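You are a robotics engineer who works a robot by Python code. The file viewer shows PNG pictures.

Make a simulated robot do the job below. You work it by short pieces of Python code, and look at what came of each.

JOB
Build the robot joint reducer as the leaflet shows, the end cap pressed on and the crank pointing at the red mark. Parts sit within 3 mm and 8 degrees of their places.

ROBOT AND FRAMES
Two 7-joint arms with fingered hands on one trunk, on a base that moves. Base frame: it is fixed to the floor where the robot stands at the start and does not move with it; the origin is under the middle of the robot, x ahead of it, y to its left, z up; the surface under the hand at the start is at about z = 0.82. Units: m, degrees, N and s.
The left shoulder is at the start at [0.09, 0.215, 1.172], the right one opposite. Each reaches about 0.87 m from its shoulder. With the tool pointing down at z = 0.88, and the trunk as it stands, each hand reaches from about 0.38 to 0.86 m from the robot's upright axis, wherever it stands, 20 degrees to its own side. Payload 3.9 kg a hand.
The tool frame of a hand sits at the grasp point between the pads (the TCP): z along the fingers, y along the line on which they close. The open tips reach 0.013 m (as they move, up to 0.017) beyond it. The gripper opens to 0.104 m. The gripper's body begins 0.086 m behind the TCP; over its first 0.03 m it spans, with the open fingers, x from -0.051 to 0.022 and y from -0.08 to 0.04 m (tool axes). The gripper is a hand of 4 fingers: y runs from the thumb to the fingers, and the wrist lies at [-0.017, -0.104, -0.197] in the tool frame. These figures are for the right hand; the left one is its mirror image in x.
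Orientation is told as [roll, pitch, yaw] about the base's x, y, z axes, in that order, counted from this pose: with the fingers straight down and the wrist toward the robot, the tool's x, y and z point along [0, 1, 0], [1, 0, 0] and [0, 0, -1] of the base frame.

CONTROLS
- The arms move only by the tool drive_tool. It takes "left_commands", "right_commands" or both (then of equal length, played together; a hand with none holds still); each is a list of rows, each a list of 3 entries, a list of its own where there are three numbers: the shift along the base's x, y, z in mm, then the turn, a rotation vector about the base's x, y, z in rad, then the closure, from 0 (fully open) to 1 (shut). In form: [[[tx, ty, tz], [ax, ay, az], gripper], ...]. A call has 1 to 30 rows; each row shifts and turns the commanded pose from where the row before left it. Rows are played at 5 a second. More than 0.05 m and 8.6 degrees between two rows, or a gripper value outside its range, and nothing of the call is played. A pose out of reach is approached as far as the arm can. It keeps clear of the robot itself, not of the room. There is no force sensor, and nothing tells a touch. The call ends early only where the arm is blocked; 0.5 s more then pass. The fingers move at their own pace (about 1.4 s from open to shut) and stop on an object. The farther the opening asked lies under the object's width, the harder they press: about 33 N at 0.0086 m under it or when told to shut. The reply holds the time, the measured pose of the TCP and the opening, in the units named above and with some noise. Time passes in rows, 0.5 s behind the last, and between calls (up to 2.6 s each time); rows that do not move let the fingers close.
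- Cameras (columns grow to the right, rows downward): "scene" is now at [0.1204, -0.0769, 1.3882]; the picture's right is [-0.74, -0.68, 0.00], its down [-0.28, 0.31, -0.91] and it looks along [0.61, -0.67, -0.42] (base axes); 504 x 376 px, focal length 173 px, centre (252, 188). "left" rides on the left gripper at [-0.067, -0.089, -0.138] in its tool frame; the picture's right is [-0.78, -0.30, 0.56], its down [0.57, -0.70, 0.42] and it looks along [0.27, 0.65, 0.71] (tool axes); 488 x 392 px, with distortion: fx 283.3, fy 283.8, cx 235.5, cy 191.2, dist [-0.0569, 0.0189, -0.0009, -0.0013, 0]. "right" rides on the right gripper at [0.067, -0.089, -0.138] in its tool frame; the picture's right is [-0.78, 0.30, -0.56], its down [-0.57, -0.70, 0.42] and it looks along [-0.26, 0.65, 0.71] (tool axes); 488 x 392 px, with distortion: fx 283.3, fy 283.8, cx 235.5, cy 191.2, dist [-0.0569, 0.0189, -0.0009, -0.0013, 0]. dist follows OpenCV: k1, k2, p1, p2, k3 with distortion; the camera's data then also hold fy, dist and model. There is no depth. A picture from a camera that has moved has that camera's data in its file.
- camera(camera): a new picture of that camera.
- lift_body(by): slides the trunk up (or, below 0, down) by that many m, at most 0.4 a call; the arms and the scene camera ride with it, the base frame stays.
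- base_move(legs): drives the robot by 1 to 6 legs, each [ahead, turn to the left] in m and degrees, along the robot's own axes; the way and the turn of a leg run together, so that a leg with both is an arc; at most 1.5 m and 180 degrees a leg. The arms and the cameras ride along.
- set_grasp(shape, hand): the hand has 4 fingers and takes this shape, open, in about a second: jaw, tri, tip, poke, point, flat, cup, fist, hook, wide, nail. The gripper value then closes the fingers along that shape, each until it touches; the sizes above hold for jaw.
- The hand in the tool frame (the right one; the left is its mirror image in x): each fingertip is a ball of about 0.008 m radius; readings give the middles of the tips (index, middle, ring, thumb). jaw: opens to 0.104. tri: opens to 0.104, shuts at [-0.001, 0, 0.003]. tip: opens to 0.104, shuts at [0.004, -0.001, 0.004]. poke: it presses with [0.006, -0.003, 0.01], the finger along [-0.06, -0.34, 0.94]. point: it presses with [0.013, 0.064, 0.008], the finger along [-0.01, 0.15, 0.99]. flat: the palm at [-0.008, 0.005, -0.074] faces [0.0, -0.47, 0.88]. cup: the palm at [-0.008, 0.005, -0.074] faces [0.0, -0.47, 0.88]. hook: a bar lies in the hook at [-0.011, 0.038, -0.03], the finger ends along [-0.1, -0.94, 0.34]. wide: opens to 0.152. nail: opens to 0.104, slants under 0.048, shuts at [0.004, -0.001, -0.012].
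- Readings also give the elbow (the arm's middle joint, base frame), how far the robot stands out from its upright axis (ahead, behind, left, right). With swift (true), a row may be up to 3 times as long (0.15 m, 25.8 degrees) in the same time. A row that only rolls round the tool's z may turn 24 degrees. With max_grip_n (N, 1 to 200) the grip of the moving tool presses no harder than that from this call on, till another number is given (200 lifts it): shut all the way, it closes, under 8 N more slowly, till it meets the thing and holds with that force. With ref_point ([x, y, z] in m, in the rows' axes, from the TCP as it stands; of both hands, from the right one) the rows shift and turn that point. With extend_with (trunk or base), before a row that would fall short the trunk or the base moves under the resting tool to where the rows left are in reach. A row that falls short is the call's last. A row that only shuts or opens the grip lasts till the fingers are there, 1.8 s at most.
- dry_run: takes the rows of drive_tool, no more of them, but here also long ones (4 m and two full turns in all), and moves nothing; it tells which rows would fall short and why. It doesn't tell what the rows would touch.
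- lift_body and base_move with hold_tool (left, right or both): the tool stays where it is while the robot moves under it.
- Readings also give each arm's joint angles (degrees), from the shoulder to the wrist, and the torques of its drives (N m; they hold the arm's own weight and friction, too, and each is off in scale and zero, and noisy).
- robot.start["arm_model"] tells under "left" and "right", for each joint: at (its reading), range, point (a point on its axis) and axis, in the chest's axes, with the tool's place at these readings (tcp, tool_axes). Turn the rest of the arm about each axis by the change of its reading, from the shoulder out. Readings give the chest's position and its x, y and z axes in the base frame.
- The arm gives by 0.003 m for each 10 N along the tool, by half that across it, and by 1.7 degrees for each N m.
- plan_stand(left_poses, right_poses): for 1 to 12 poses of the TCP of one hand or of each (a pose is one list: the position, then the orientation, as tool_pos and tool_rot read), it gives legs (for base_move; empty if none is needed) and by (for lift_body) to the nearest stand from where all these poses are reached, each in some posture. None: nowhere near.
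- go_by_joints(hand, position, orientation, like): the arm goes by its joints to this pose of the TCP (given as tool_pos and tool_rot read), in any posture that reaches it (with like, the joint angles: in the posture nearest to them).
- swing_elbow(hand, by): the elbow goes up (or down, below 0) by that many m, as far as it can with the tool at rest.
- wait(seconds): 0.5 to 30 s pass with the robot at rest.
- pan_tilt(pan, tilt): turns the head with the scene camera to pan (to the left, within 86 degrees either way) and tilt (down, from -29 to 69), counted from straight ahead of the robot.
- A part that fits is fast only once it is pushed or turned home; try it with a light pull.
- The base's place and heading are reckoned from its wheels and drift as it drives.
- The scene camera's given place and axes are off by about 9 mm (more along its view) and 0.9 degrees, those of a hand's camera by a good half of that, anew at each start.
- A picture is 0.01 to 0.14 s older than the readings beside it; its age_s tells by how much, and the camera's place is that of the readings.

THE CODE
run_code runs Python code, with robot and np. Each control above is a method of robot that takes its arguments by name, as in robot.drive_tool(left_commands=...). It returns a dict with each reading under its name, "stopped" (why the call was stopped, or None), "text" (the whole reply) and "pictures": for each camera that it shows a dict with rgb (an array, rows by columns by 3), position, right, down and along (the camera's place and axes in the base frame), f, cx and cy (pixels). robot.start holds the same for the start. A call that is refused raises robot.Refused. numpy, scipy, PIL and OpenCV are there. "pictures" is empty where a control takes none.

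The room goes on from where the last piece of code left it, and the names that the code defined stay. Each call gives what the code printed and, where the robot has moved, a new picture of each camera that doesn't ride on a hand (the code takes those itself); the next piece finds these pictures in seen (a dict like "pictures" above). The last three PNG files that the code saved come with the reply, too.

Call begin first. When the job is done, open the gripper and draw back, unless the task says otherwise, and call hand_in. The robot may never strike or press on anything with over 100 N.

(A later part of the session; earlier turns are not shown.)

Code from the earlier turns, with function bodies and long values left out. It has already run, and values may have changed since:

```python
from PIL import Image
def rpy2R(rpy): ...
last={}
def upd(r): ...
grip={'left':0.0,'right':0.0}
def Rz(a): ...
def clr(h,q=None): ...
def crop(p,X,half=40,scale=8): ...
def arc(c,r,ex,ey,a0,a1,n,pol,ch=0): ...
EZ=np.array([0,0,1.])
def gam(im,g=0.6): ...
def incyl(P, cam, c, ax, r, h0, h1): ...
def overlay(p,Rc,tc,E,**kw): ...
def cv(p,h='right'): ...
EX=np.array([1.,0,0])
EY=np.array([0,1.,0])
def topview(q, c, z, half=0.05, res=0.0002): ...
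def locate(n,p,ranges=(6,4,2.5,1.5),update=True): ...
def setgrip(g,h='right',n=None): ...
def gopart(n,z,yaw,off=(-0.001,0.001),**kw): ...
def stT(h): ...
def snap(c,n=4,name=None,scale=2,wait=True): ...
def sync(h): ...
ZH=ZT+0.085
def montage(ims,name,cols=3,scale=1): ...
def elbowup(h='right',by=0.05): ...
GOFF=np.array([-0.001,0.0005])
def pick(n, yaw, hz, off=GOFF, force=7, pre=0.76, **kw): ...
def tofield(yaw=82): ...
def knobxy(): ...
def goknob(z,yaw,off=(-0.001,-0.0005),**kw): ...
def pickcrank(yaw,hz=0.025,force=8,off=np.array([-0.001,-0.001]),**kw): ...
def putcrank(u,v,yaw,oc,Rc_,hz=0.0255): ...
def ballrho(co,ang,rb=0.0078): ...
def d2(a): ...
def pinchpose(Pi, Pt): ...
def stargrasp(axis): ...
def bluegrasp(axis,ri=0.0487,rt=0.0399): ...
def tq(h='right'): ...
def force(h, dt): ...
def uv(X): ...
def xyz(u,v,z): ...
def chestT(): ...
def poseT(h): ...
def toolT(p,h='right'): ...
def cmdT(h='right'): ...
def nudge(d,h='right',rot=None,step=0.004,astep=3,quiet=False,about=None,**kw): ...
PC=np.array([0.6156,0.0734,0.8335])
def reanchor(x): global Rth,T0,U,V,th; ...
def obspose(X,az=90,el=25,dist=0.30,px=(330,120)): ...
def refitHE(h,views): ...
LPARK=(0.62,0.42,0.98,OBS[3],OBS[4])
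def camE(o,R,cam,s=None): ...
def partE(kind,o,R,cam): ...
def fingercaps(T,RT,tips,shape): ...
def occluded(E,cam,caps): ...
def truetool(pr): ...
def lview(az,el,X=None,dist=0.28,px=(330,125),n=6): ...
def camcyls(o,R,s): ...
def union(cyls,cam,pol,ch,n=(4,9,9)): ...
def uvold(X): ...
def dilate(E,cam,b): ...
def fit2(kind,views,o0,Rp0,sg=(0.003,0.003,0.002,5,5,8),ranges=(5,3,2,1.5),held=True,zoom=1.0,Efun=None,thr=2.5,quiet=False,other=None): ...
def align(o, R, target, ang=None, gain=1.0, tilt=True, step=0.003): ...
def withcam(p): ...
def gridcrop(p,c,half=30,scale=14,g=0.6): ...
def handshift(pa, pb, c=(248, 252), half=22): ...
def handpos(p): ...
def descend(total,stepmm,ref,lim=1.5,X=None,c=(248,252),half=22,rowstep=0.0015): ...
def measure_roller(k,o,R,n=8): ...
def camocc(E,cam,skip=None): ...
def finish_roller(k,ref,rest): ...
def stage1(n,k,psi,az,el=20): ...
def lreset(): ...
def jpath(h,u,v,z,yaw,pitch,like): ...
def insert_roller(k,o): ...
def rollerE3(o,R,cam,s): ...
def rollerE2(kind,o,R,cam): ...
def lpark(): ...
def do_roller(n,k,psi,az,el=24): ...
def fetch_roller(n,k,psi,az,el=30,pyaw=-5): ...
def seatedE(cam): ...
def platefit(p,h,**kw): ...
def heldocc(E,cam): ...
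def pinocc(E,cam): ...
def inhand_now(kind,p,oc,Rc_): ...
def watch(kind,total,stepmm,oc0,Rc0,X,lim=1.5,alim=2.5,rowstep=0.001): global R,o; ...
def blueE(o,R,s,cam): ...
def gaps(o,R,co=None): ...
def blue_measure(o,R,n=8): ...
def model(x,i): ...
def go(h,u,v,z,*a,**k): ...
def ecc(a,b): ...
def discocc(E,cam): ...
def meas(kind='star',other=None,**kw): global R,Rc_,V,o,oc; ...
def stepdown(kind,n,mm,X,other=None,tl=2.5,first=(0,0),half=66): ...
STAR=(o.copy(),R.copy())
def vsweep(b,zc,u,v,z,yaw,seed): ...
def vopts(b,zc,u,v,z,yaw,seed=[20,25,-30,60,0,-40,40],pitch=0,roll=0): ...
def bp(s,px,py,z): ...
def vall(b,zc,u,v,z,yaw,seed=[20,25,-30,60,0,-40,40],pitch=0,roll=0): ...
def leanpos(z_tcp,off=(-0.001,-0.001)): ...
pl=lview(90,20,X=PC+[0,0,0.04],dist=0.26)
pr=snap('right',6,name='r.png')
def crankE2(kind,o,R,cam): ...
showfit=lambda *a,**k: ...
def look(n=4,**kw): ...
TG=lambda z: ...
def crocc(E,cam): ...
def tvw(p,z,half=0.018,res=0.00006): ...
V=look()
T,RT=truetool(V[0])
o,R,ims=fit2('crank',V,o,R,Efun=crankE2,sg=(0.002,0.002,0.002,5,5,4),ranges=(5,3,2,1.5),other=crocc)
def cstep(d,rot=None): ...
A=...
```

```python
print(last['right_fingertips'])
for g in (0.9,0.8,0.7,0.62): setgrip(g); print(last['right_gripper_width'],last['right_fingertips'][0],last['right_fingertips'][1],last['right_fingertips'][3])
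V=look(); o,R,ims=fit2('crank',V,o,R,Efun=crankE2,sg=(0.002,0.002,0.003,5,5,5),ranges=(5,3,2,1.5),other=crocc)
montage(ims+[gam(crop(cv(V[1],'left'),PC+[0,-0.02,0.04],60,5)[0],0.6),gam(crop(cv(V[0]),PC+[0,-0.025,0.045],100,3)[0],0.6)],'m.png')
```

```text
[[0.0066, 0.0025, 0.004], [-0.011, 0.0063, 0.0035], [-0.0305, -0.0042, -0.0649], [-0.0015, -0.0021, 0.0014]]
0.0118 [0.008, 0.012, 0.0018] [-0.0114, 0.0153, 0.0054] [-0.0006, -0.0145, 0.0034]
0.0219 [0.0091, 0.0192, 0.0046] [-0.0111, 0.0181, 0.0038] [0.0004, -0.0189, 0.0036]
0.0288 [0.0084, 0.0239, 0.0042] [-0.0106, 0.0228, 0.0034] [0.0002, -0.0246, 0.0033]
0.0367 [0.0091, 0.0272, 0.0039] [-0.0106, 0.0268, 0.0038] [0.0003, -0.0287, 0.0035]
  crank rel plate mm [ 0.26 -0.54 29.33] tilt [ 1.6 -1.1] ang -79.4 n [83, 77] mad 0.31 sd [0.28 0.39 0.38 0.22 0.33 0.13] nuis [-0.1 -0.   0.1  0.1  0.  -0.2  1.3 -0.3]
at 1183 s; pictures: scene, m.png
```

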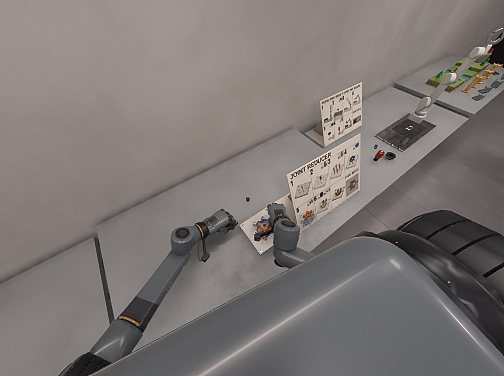

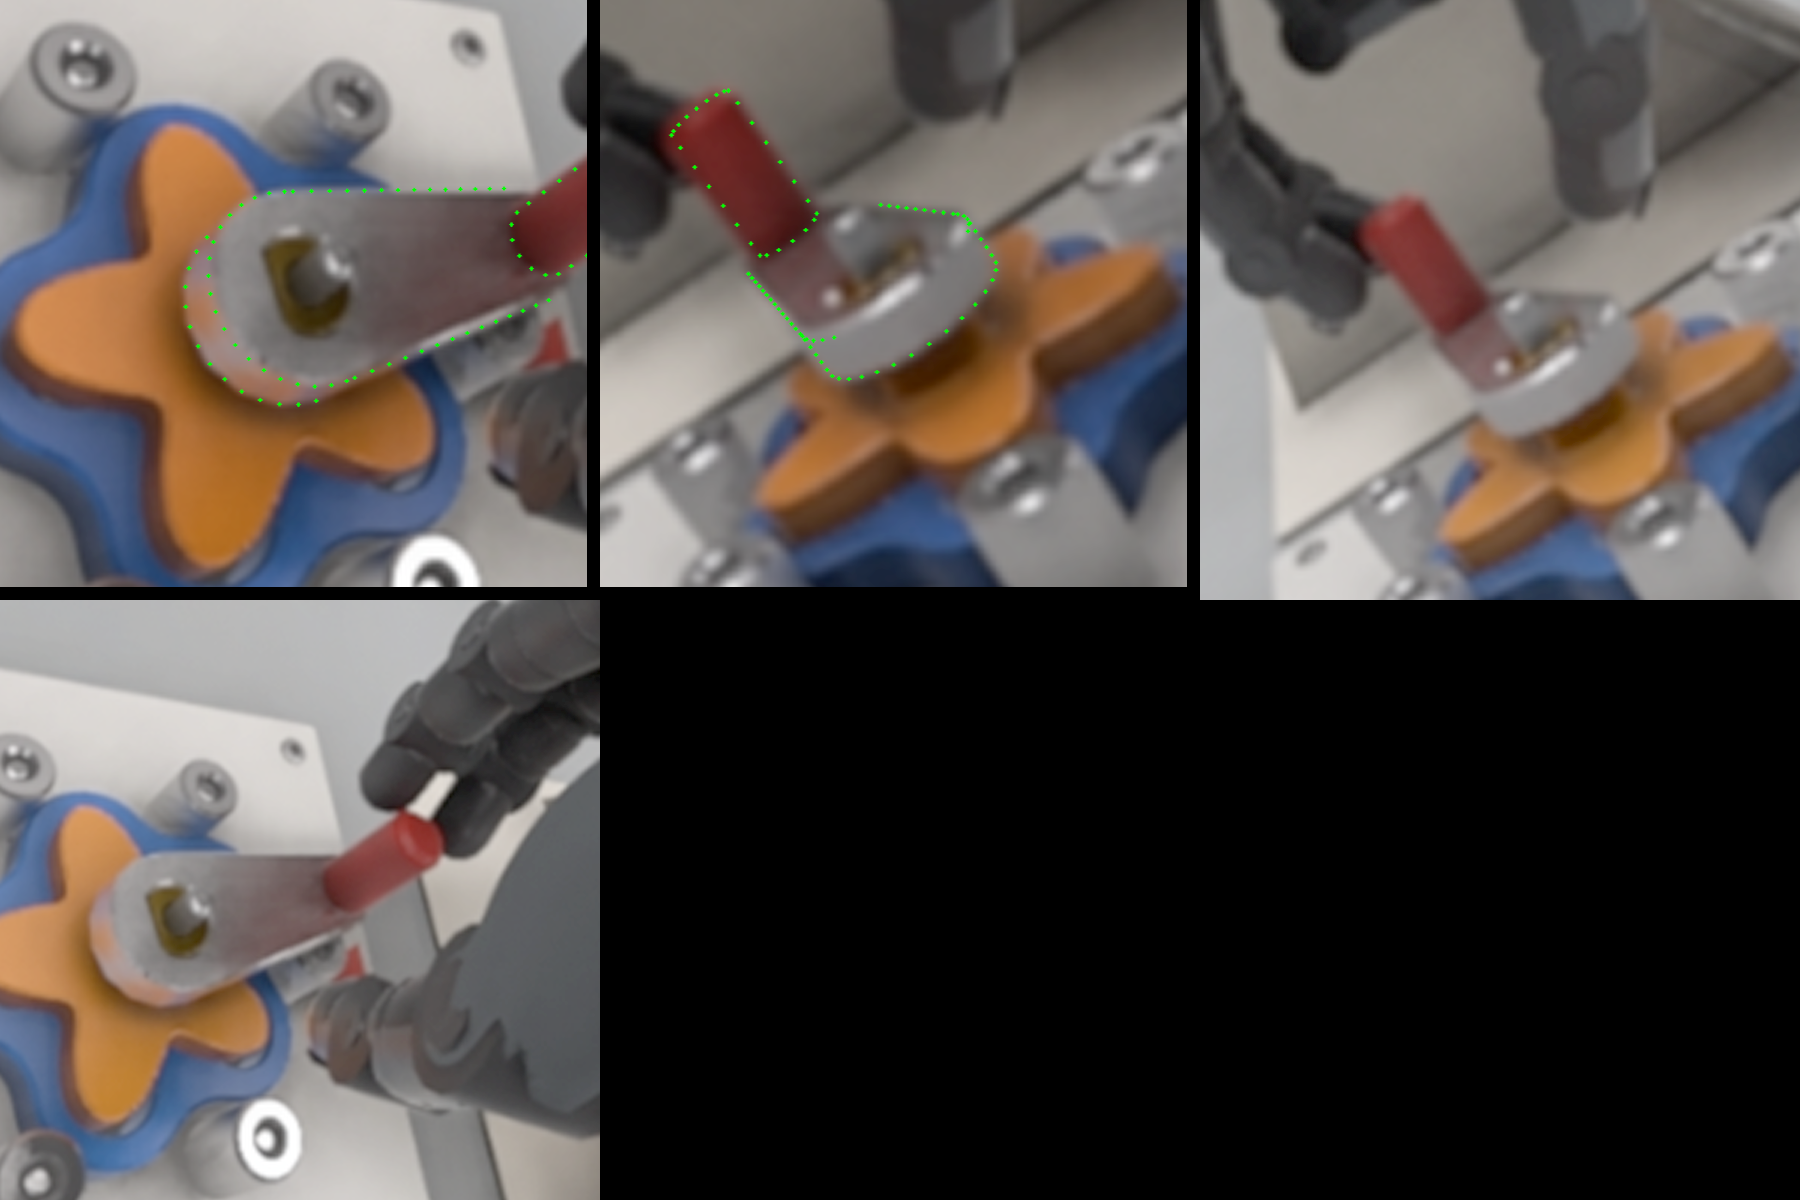

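```python
nudge([0.002,0,0.012],step=0.004,quiet=True); nudge([0,0,0.022],step=0.008,quiet=True)
go('right',0.625,0.05,0.93,-20,0,0,step=0.015)
V=look(); o,R,ims=fit2('crank',V,o,R,Efun=crankE2,sg=(0.002,0.002,0.003,5,5,5),ranges=(4,2.5,1.5),other=crocc); CR=(o.copy(),R.copy())
def crankocc(E,cam):
    oo,RR=CR; m=incyl(E[:,:3],cam,oo+RR@[0.0453,0,0],EZ,0.0075,0,0.034)|incyl(E[:,:3],cam,PC,EZ,0.0085,0.022,0.049)
    for s_ in np.linspace(0,1,6): m|=incyl(E[:,:3],cam,oo+RR@[0.0453*s_,0,0],EZ,0.0152-0.0046*s_,-0.001,0.008)
    return m
os_,Rs_,ims2=fit2('star',V,*STAR,other=crankocc)
montage(ims+[ims2[0]],'m.png')
```

```text
right uvz [0.6245 0.0499 0.9292] rpyT [ -0.3   0.3 -19.7] w 0.0367 q [-23, 38, -36, 126, -16, -62, 59] el [ 0.2  -0.05  1.16] clr [ 49.  92. 253.] cz 1.384
  crank rel plate mm [ 0.36 -0.3  29.78] tilt [ 2.4 -0.9] ang -79.8 n [70, 80] mad 0.3 sd [0.27 0.32 0.41 0.23 0.4  0.17] nuis [-0.1  0.   0.3  0.1 -0.2 -0.2  0.5 -0.2]
  star rel plate mm [ 0.12 -0.39  4.16] tilt [0.3 0.9] ang -54.4 n [90, 109] mad 0.33 sd [0.27 0.3  0.42 0.26 0.18 0.14] nuis [-0.1  0.   0.4  0.3 -0.1 -0.3 -0.5  0.1]
at 1186 s; pictures: scene, m.png
```

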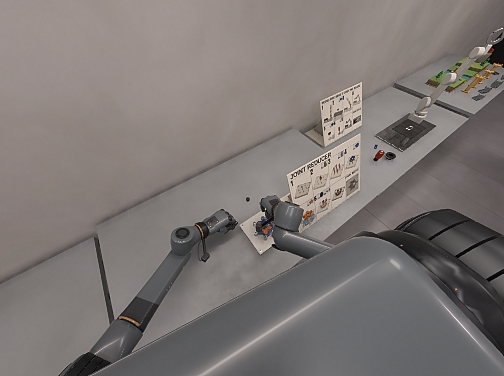

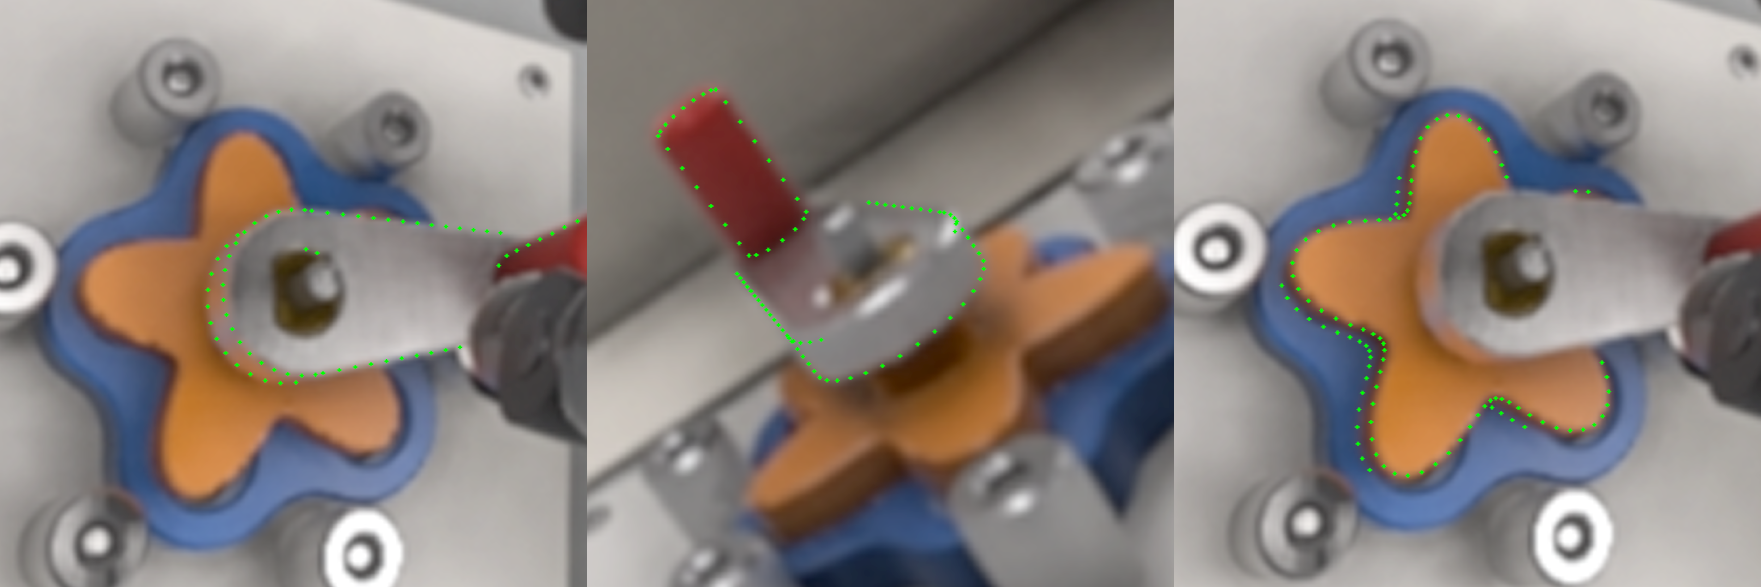

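```python
upd(robot.set_grasp(shape='tip',hand='right')); grip['right']=0; setgrip(0.0); setgrip(0.905); upd(robot.wait(seconds=0.5))
tp=np.array(last['right_fingertips']); print(tp,last['right_gripper_width'])
mid=(tp[0]+tp[3])/2; print(mid,np.linalg.norm(tp[0]-tp[3]))
YP=-18; RTp=rpy2R([0,0,YP]); print('line',RTp@(tp[0]-tp[3]))
tgt=PC+np.array([0.0003,0.0005,0.0367+0.008+0.014])-RTp@mid
go('right',tgt[0]-0.002,tgt[1],0.92,YP,step=0.01,quiet=True); go('right',tgt[0]-0.002,tgt[1],tgt[2],YP,step=0.006)
def tipsnow(n=4):
    global V
    V=look(n); T,RT=truetool(V[0]); tp=np.array(last['right_fingertips']); W=(T+tp@RT.T-PC)*1000
    print('  index',W[0].round(1),'middle',W[1].round(1),'thumb',W[3].round(1)); return W
W=tipsnow(); montage([gam(crop(cv(V[1],'left'),PC+[0,-0.005,0.045],53,6)[0],0.6),gam(crop(cv(V[0]),PC+[0,-0.005,0.045],71,4)[0],0.6)],'m.png')
```

```text
[[ 0.0086  0.0117  0.0034]
 [-0.0105 -0.0032 -0.046 ]
 [-0.0291 -0.0072 -0.0537]
 [ 0.0001 -0.0145  0.0027]] 0.0101
[ 0.0043 -0.0014  0.003 ] 0.027553221227290287
line [ 0.0275 -0.     -0.0007]
right uvz [0.6148 0.071  0.8958] rpyT [ -0.3   0.2 -17.8] w 0.01 q [-23, 37, -39, 120, -21, -57, 62] el [ 0.2  -0.04  1.16] clr [ 71.  95. 226.] cz 1.386
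  index [15.4  2.  58. ] middle [ -4.1 -11.6 107.6] thumb [-12.2   1.9  59. ]
at 1193 s; pictures: scene, m.png
```

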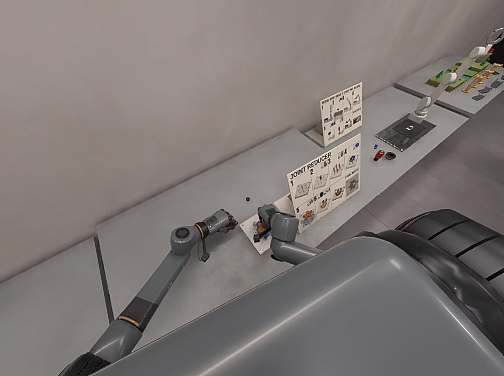

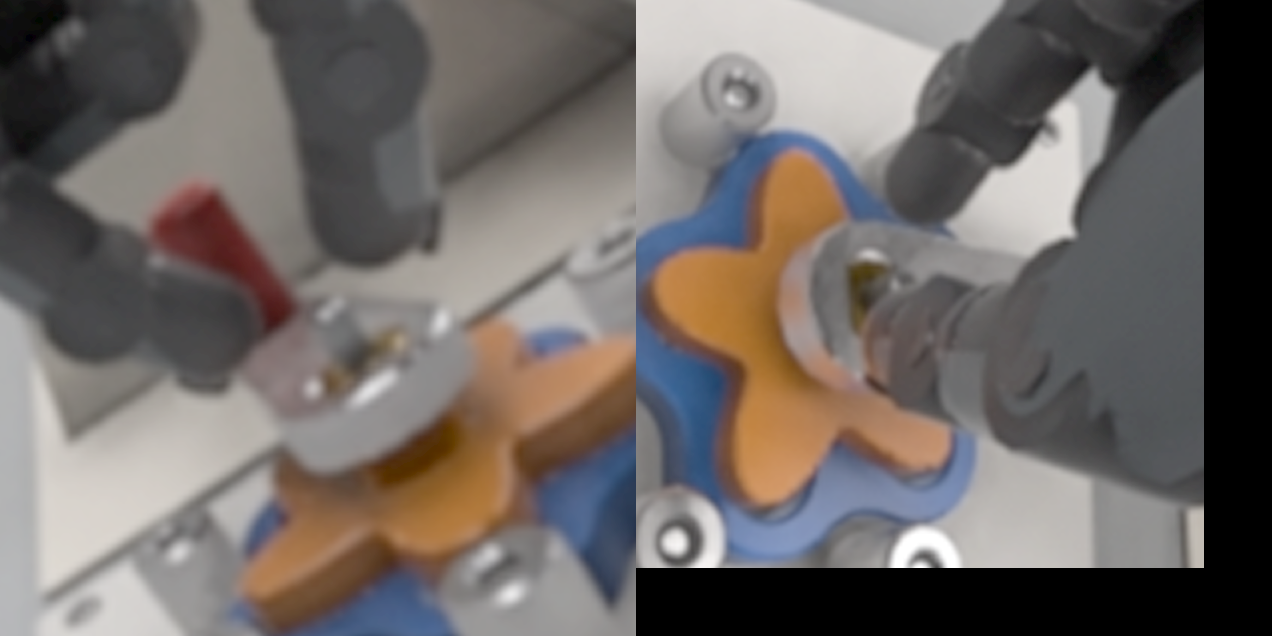

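```python
setgrip(0.94); upd(robot.wait(seconds=0.5)); W=tipsnow(); m=(W[0]+W[3])/2
nudge(np.array([0.3-m[0],1.0-m[1],-6])/1000,rot=[0,-2,0],about=PC+m/1000,step=0.002,quiet=True); W=tipsnow(); m=(W[0]+W[3])/2
nudge(np.array([0.3-m[0],1.0-m[1],46.5-m[2]])/1000,step=0.0015,quiet=True); W=tipsnow()
def crm():
    global o,R
    o,R,ims=fit2('crank',V,o,R,Efun=crankE2,sg=(0.001,0.001,0.003,3,3,4),ranges=(4,2.5,1.5),other=crocc); return ims
A=[]; t0=tq(); ims=crm(); A.append(gam(crop(cv(V[1],'left'),PC+[0,0,0.035],40,6)[0],0.6))
for i in range(3):
    nudge([0,0,-0.0015],step=0.001,quiet=True); W=tipsnow(); ims=crm(); print('   F',force('right',tq()-t0).round(1)); A.append(gam(crop(cv(V[1],'left'),PC+[0,0,0.035],40,6)[0],0.6))
montage(A,'m.png')
```

```text
index [14.6  1.8 56.6] middle [ -4.6 -12.4 106.3] thumb [-10.    2.   58.5]
  index [12.6  0.6 51.2] middle [ -8.4 -14.  100. ] thumb [-12.    0.8  52.2]
  index [11.7  1.1 47.5] middle [ -7.9 -13.8  95.9] thumb [-11.4   1.   48.1]
  crank rel plate mm [ 0.18  0.09 29.28] tilt [ 3.5 -1.5] ang -78.6 n [27, 48] mad 0.18 sd [0.31 0.4  0.45 0.35 0.57 0.27] nuis [ 0.  -0.   0.1 -0.   0.1 -0.   0.1  0.3]
  index [11.7  1.3 47.3] middle [ -8.  -13.5  95.7] thumb [-11.2   0.1  49.2]
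  crank rel plate mm [ 0.2   0.17 29.3 ] tilt [ 3.7 -1.7] ang -78.2 n [30, 44] mad 0.19 sd [0.31 0.4  0.45 0.37 0.58 0.25] nuis [-0.  -0.   0.1  0.   0.1 -0.1  0.3  0.4]
   F [-1.7 -2.2  6.2]
  index [ 8.2  2.  48.2] middle [ -8.  -12.5 103.9] thumb [-11.   -0.2  47.6]
  crank rel plate mm [ 0.36 -0.15 29.23] tilt [3.4 0.8] ang -78.2 n [25, 45] mad 0.19 sd [0.31 0.4  0.45 0.36 0.66 0.3 ] nuis [-0.  -0.  -0.  -0.1  0.  -0.   0.6  0. ]
   F [-2.3 -0.1  9.3]
OFF by [ 2.0897 -0.5708  4.7026] 0.23053972824235605
  index [ 6.5  2.6 47.5] middle [ -7.8 -12.1 102.1] thumb [-11.6  -0.1  48.8]
  crank rel plate mm [ 0.3   0.01 29.33] tilt [3.7 0.7] ang -78.2 n [28, 48] mad 0.18 sd [0.31 0.41 0.45 0.33 0.61 0.29] nuis [ 0.  -0.  -0.  -0.1  0.1  0.   0.3  0.1]
   F [-2.3 -1.3  9.1]
at 1203 s; pictures: scene, m.png
```

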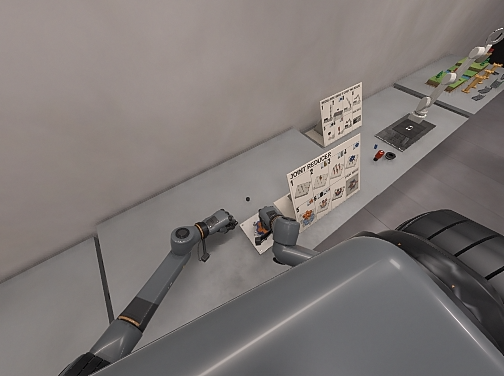

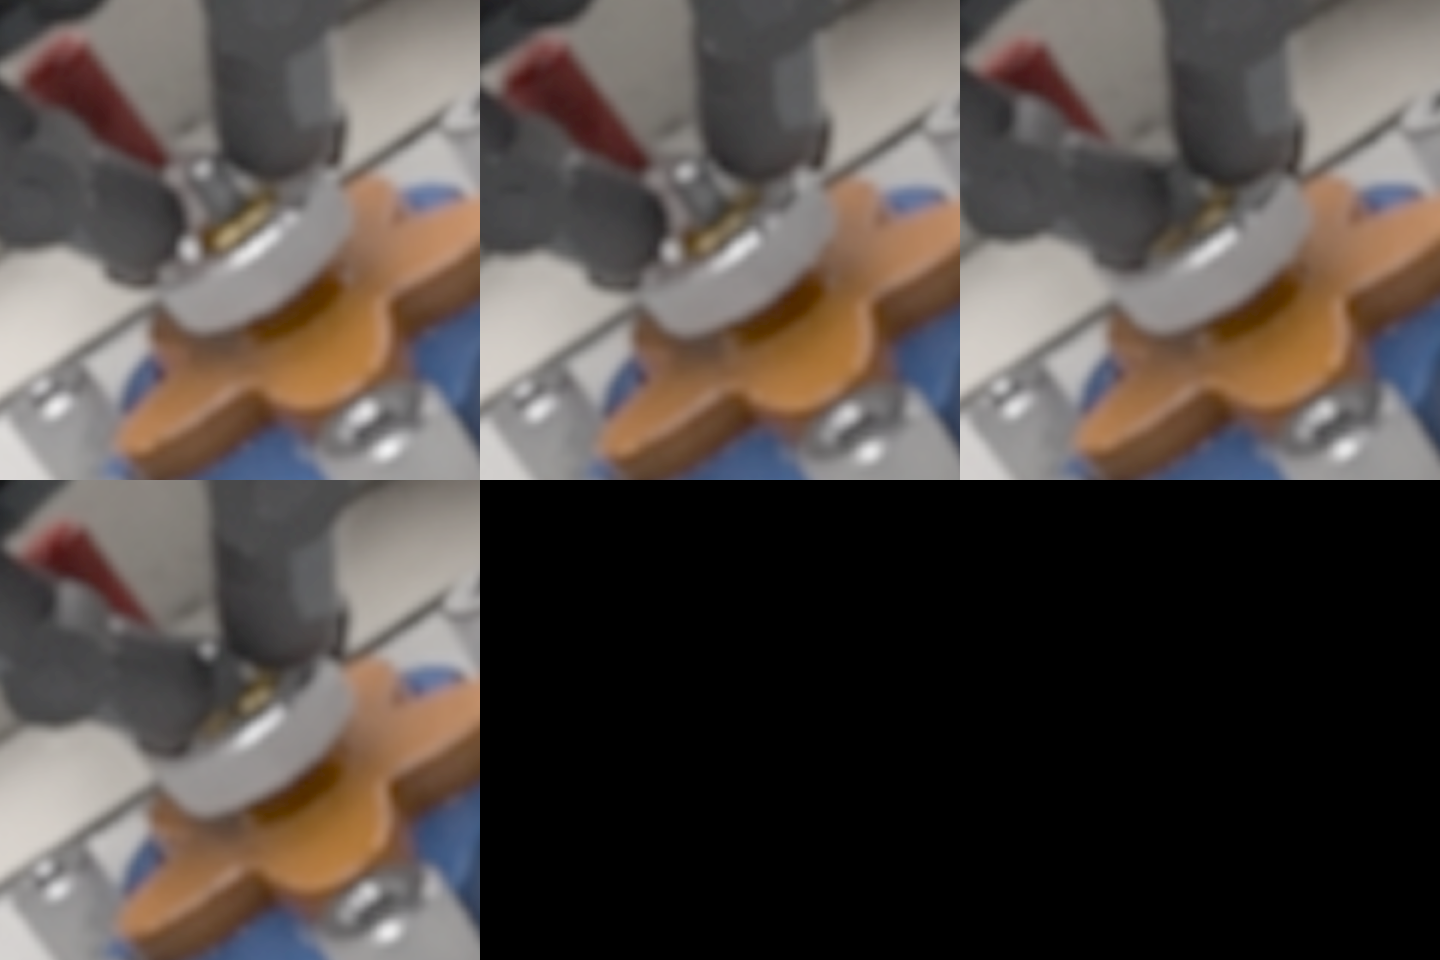

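```python
nudge([0,0,0.010],step=0.003,quiet=True); W=tipsnow(); ims=crm()
def rings(p,L,X,half=26,sc=12,g=0.6):
    E=np.vstack([arc(PC+[0,0,z/1000],r/1000,EX,EY,a0,a1,n,0) for z,r,a0,a1,n in L])
    return gam(overlay(p,p['Rc'],p['tc'],E,X=X,half=half,scale=sc),g)
L=[(21.5,7.5,0,180,9),(26.5,7.5,0,180,9),(29.3,7.5,0,180,3),(37.4,6.5,-45,45,3),(37.4,6.5,135,225,3),(47,3,0,180,3)]
X=PC+[0,0,0.033]
montage([rings(pl,L,X),rings(V[1],L,X),rings(pr,[(21.5,7.5,0,180,9),(26.5,7.5,0,180,9),(37.4,6.5,135,405,12)],X)],'m.png')
```

```text
index [11.   1.5 50.9] middle [ -9.4 -13.  100.7] thumb [-12.1   0.9  51.6]
  crank rel plate mm [ 0.54 -1.73 28.88] tilt [ 1.8 -1.1] ang -77.7 n [27, 45] mad 0.28 sd [0.31 0.42 0.45 0.38 0.59 0.29] nuis [-0.1 -0.   0.1 -0.1 -0.  -0.3  0.3  0.3]
at 1205 s; pictures: scene, m.png
```

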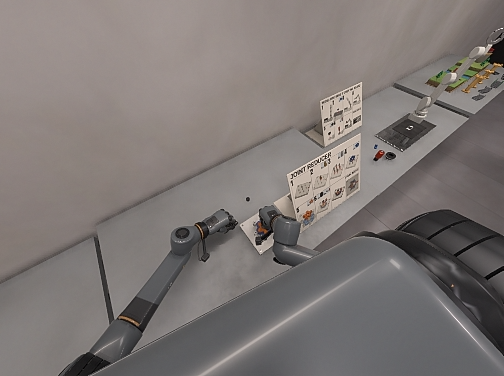

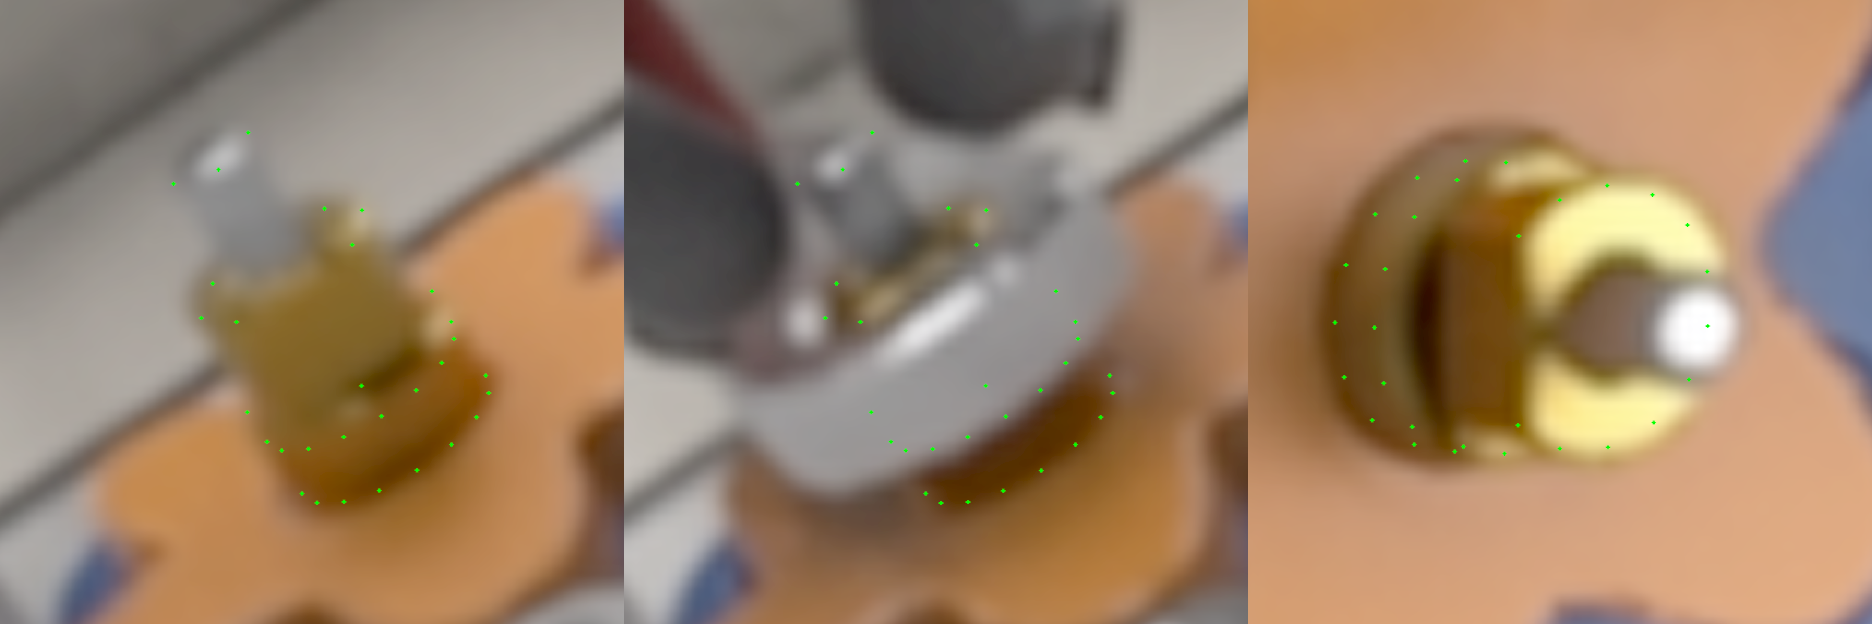

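```python
nudge([0,0,0.028],step=0.007,quiet=True); sync('right'); setgrip(0.62); upd(robot.wait(seconds=0.5))
tp=np.array(last['right_fingertips']); print(tp)
YP=-10; RTp=rpy2R([0,0,YP]); tgt=PC+np.array([0.031,-0.045,0.050])-RTp@tp[0]; print(tgt,'thumb',(tgt+RTp@tp[3]-PC)*1000)
go('right',tgt[0]-0.002,tgt[1]-0.001,0.918,YP,step=0.01); W=tipsnow(); crm()
nudge(np.array([31-W[0][0],-45-W[0][1],0])/1000,quiet=True); nudge([0,0,(51-W[0][2])/1000],step=0.006,quiet=True); stT('right')
W=tipsnow(); ims=crm(); montage(ims,'m.png')
```

```text
[[ 0.0087  0.0259  0.0054]
 [-0.0113 -0.004  -0.0457]
 [-0.0303 -0.0072 -0.0542]
 [ 0.0006 -0.0278  0.0035]]
[0.6196 0.0243 0.8889] thumb [-23.2907 -43.652   51.9   ]
right uvz [0.6169 0.0214 0.9177] rpyT [  0.2  -0.1 -10.5] w 0.0367 q [-24, 48, -33, 125, -8, -50, 55] el [ 0.19 -0.08  1.19] clr [ 24. 127. 247.] cz 1.385
  index [ 31.5 -46.9  79.3] middle [ -1.4 -61.4 130.4] thumb [-22.8 -45.1  81.4]
  crank rel plate mm [ 1.09 -1.27 28.81] tilt [ 0.8 -0.2] ang -78.6 n [90, 79] mad 0.27 sd [0.28 0.26 0.34 0.22 0.33 0.15] nuis [ 0.  -0.1 -0.   0.1  0.3 -0.1  1.3  0. ]
right uvz [0.6178 0.024  0.8901] rpyT [  0.2  -0.2 -10.4] w 0.0367 q [-24, 45, -34, 119, -10, -47, 55] el [ 0.19 -0.07  1.18] clr [ 31. 136. 219.] cz 1.385
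  index [ 31.4 -44.7  50.9] middle [ -1.4 -59.4 102. ] thumb [-22.9 -43.1  53. ]
  crank rel plate mm [ 1.23 -1.54 28.44] tilt [ 0.6 -0. ] ang -78.6 n [89, 79] mad 0.3 sd [0.28 0.26 0.33 0.21 0.32 0.14] nuis [ 0.  -0.1 -0.3  0.2  0.4  0.1  2.1 -0.1]
at 1212 s; pictures: scene, m.png
```

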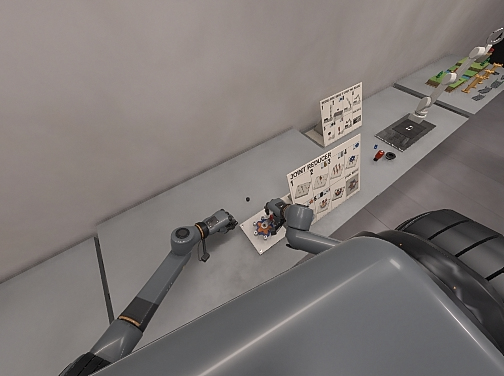

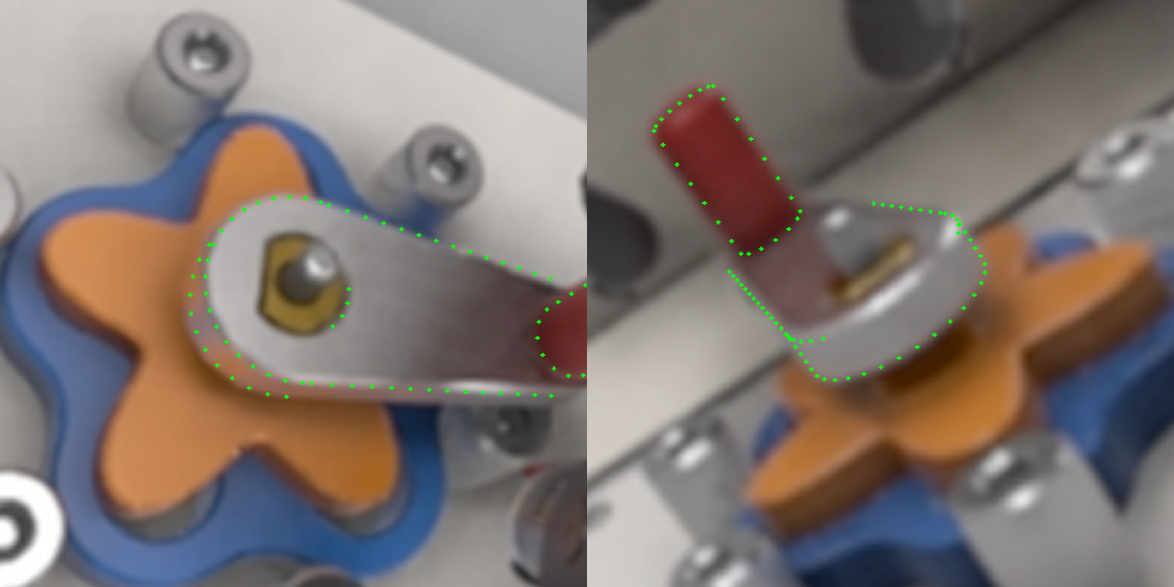

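```python
def crm(sa=4):
    global o,R
    o,R,ims=fit2('crank',V,o,R,Efun=crankE2,sg=(0.001,0.001,0.002,2,2,sa),ranges=(6,4,2.5,1.5),other=crocc); return ims
t0=tq()
nudge([-0.011,-0.0005,0],step=0.0015,quiet=True); W=tipsnow(); R=Rz(-4)@R; ims=crm(); print(force('right',tq()-t0).round(1))
nudge([-0.004,0,0],step=0.001,quiet=True); W=tipsnow(); R=Rz(-4)@R; ims+=crm(); print(force('right',tq()-t0).round(1),clr('right'))
montage(ims,'m.png')
```

```text
index [ 20.1 -44.5  50.9] middle [-12.7 -59.2 102. ] thumb [-34.2 -42.9  53. ]
  crank rel plate mm [ 1.01 -1.26 28.67] tilt [ 0.1 -0.7] ang -82.9 n [88, 79] mad 0.26 sd [0.29 0.26 0.33 0.27 0.3  0.15] nuis [-0.   0.   0.1  0.1 -0.1 -0.1  2.5 -0.1]
[-0.2 -0.5  0.1]
  index [ 16.9 -44.5  51.1] middle [-16.  -59.1 102.2] thumb [-37.4 -42.9  53.2]
  crank rel plate mm [ 0.89 -1.19 28.91] tilt [ 0.5 -1.2] ang -85.5 n [88, 81] mad 0.19 sd [0.29 0.25 0.32 0.22 0.28 0.14] nuis [-0.1  0.1  0.2  0.1 -0.3 -0.2  1.9  0. ]
[ 0.9 -0.2  0.1] [ 26. 131. 219.]
at 1216 s; pictures: scene, m.png
```

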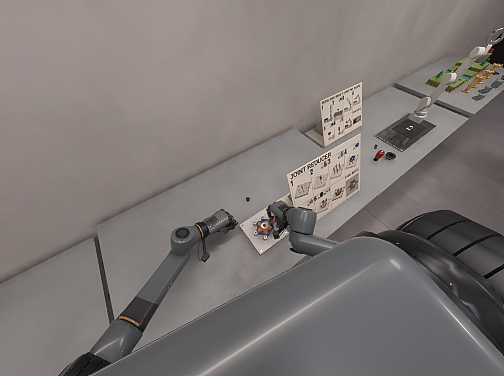

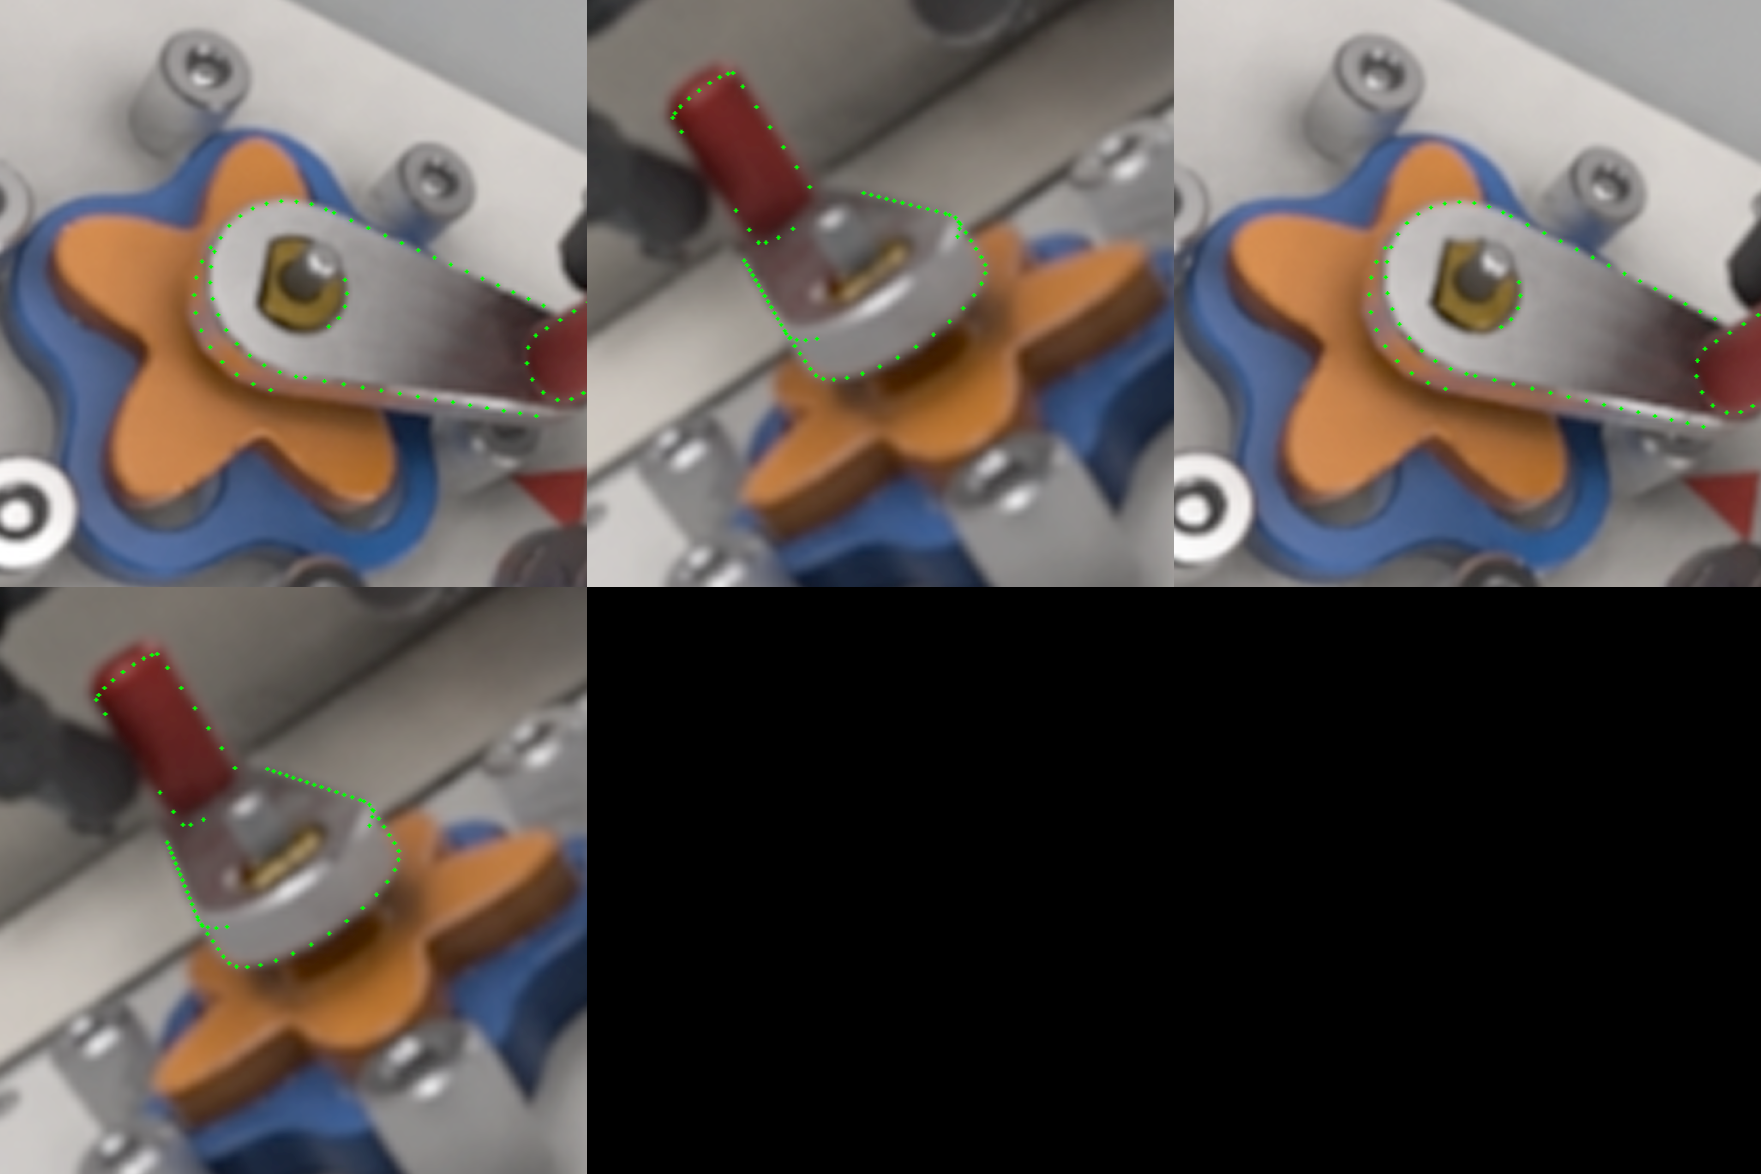

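```python
nudge([-0.0038,0,0],step=0.001,quiet=True); W=tipsnow(); R=Rz(-4)@R; ims=crm(); print(force('right',tq()-t0).round(1),clr('right'))
montage(ims+[tvw(V[0],PC[2]+0.037)],'m.png')
```

```text
index [ 12.4 -45.4  50.7] middle [-20.4 -60.1 101.8] thumb [-41.9 -43.8  52.8]
  crank rel plate mm [ 0.99 -1.25 29.01] tilt [-0.7 -1. ] ang -90.1 n [82, 81] mad 0.24 sd [0.29 0.26 0.32 0.24 0.31 0.15] nuis [-0.1  0.   0.4  0.  -0.3 -0.3  1.5 -0. ]
[ 0.6 -0.4  0.3] [ 23. 131. 219.]
at 1218 s; pictures: scene, m.png
```

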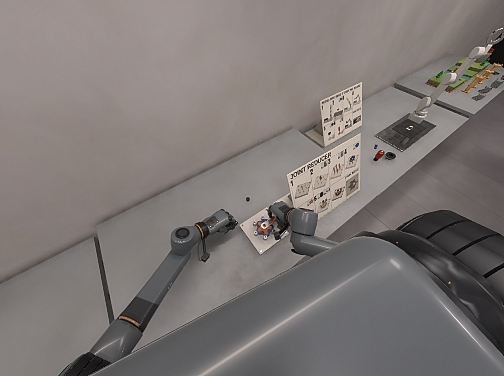

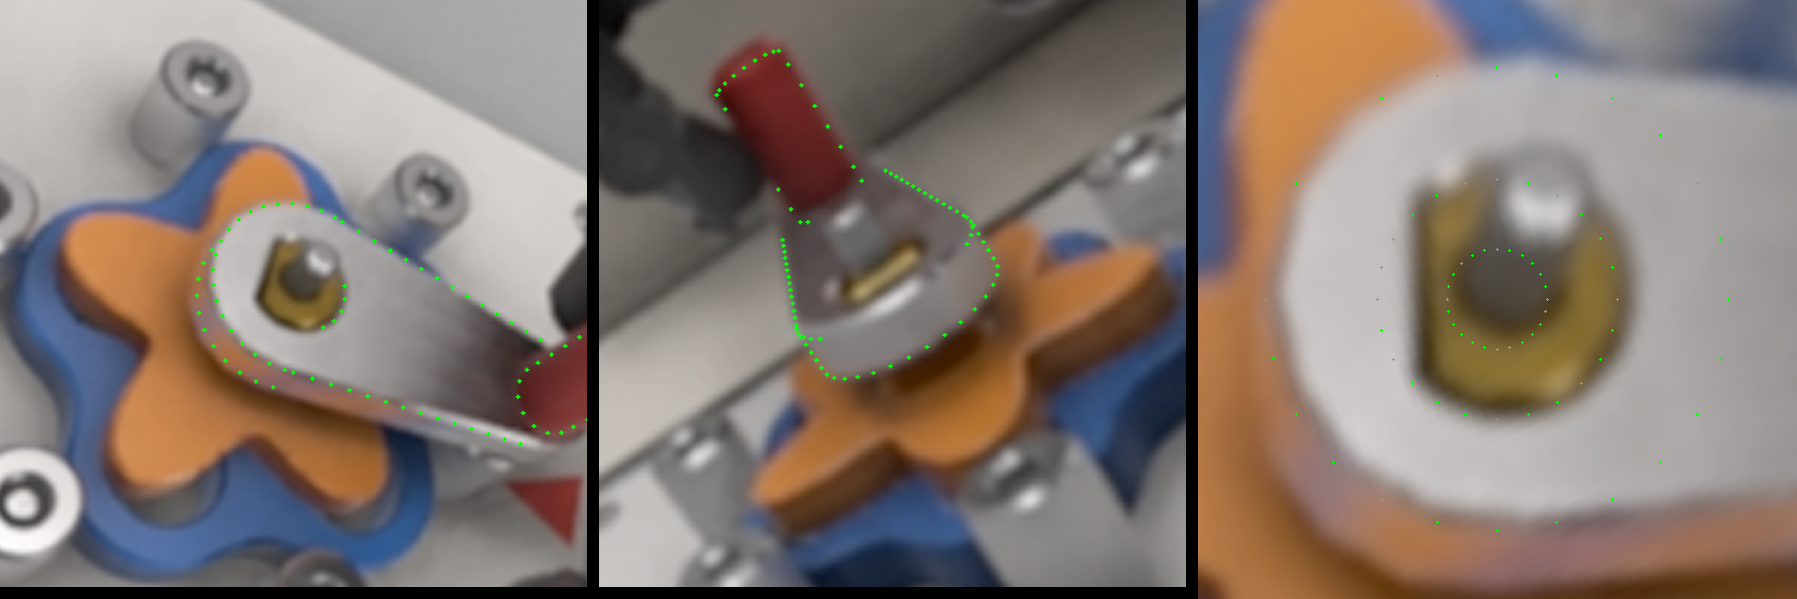

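```python
nudge([0.010,0,0],step=0.003,quiet=True); nudge([0.004,0.002,0.026],step=0.007,quiet=True)
go('right',0.63,0.05,0.925,-12,step=0.012)
V=look(); ims=crm(); CR=(o.copy(),R.copy())
tv=topview(withcam(V[0]),PC[:2]+[0,-0.03],PC[2],0.06,0.0002); tv=np.ascontiguousarray(tv[0] if isinstance(tv,tuple) else tv); tv[300,::4]=(0,255,0)
go('left',*LPARK,quiet=True)
go('right',0.72,0.06,0.93,-20,step=0.025,quiet=True); upd(robot.set_grasp(shape='tri',hand='right')); grip['right']=0; setgrip(0.0); setgrip(0.62); elbowup(by=-0.12)
print(last['right_fingertips'],GOFF)
gopart('cap',ZH,-20,GOFF); elbowup(by=-0.1); p=snap('right',name='r.png'); im,o_=locate('cap',p); montage([tv,im],'m.png')
```

```text
right uvz [0.6293 0.0494 0.9256] rpyT [  0.   -0.2 -12.1] w 0.0366 q [-21, 44, -36, 125, -11, -56, 56] el [ 0.21 -0.07  1.17] clr [ 52. 107. 255.] cz 1.385
  crank rel plate mm [ 0.91 -2.14 28.74] tilt [ 1.1 -0.9] ang -85.9 n [53, 82] mad 0.26 sd [0.28 0.29 0.42 0.27 0.4  0.16] nuis [-0.1 -0.  -0.1 -0.1 -0.1 -0.1  1.  -0.2]
right uvz [0.7219 0.0579 0.9305] rpyT [  0.2  -0.1 -20.3] w 0.0394 q [-10, 18, -29, 112, -14, -66, 44] el [0.28 0.03 1.1 ] clr [ 76.  94. 218.] cz 1.386
[[0.0093, 0.0279, 0.0037], [-0.0106, 0.0282, 0.0047], [-0.0303, -0.0072, -0.0542], [0.0006, -0.029, 0.0031]] [-0.001   0.0005]
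right uvz [0.7891 0.0392 0.9066] rpyT [  0.1   0.2 -20.4] w 0.0394 q [1, 16, -26, 96, -9, -62, 43] el [0.34 0.02 1.11] clr [ 69. 106. 210.] cz 1.385
right uvz [0.7859 0.0411 0.9079] rpyT [  0.1   0.1 -20.4] w 0.0394 q [0, 10, -22, 96, -12, -61, 37] el [0.34 0.06 1.1 ] clr [ 71.  87. 207.] cz 1.387
cap at [0.7856 0.0419 0.    ] moved [-1.6  2.5  0. ] n 30 mad 0.05 in tool [-0.2 -0.7 87.1]
at 1232 s; pictures: scene, r.png, m.png
```

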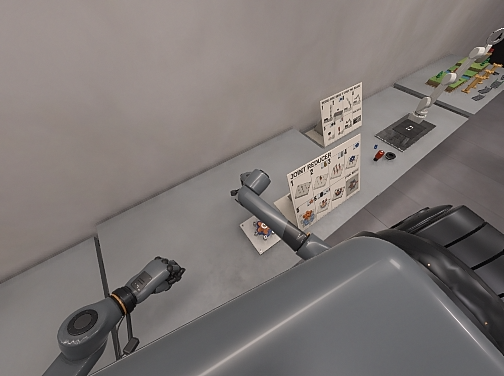

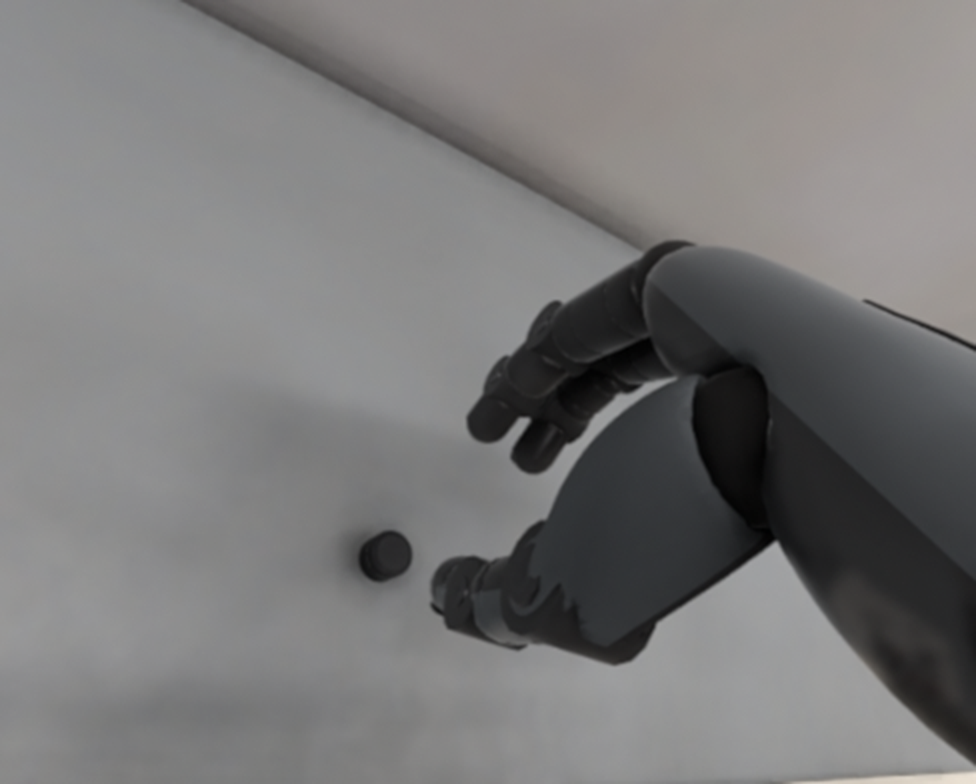

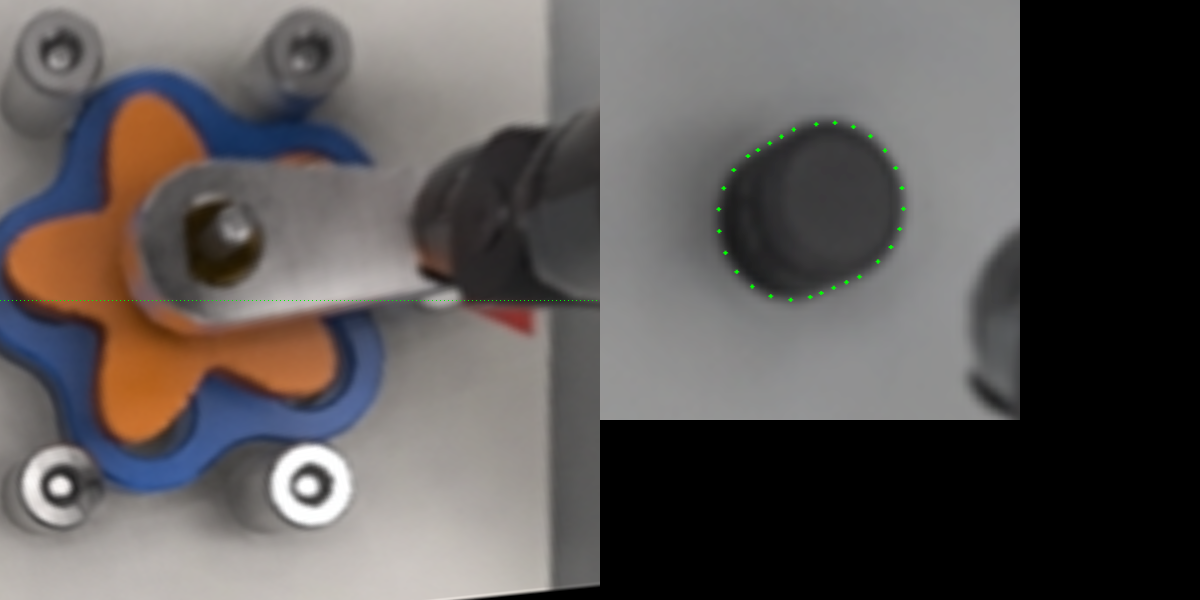

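```python
ims,p=pick('cap',-20,0.013,force=7,quiet=False) if False else pick('cap',-20,0.013,force=7)
print(last['right_fingertips']); montage(ims,'m.png'); Image.fromarray(gam(crop(cv(p),toolT(p)[0],45,8)[0],0.5)).save('c.png')
```

```text
right uvz [0.7857 0.0433 0.9068] rpyT [  0.1  -0.  -20.4] w 0.0394 q [0, 11, -23, 96, -12, -61, 39] el [0.34 0.05 1.1 ] clr [ 74.  91. 206.] cz 1.385
cap at [0.7867 0.0408 0.    ] moved [ 1.2 -1.   0. ] n 30 mad 0.11 in tool [-2.3  1.8 85.2]
right uvz [0.786  0.0418 0.8339] rpyT [  0.1   0.1 -20.3] w 0.0394 q [2, 12, -27, 82, -14, -50, 47] el [0.34 0.04 1.1 ] clr [ 69.  94. 164.] cz 1.385
cap at [0.7854 0.0405 0.    ] moved [-1.3 -0.3  0. ] n 30 mad 0.11 in tool [-1.8 -0.3 13.1]
held width 0.0131
[[0.0073, 0.0121, 0.0038], [-0.0108, 0.012, 0.0038], [-0.0298, -0.0048, -0.064], [0.0002, -0.0154, 0.0026]]
at 1243 s; pictures: scene, m.png, c.png
```

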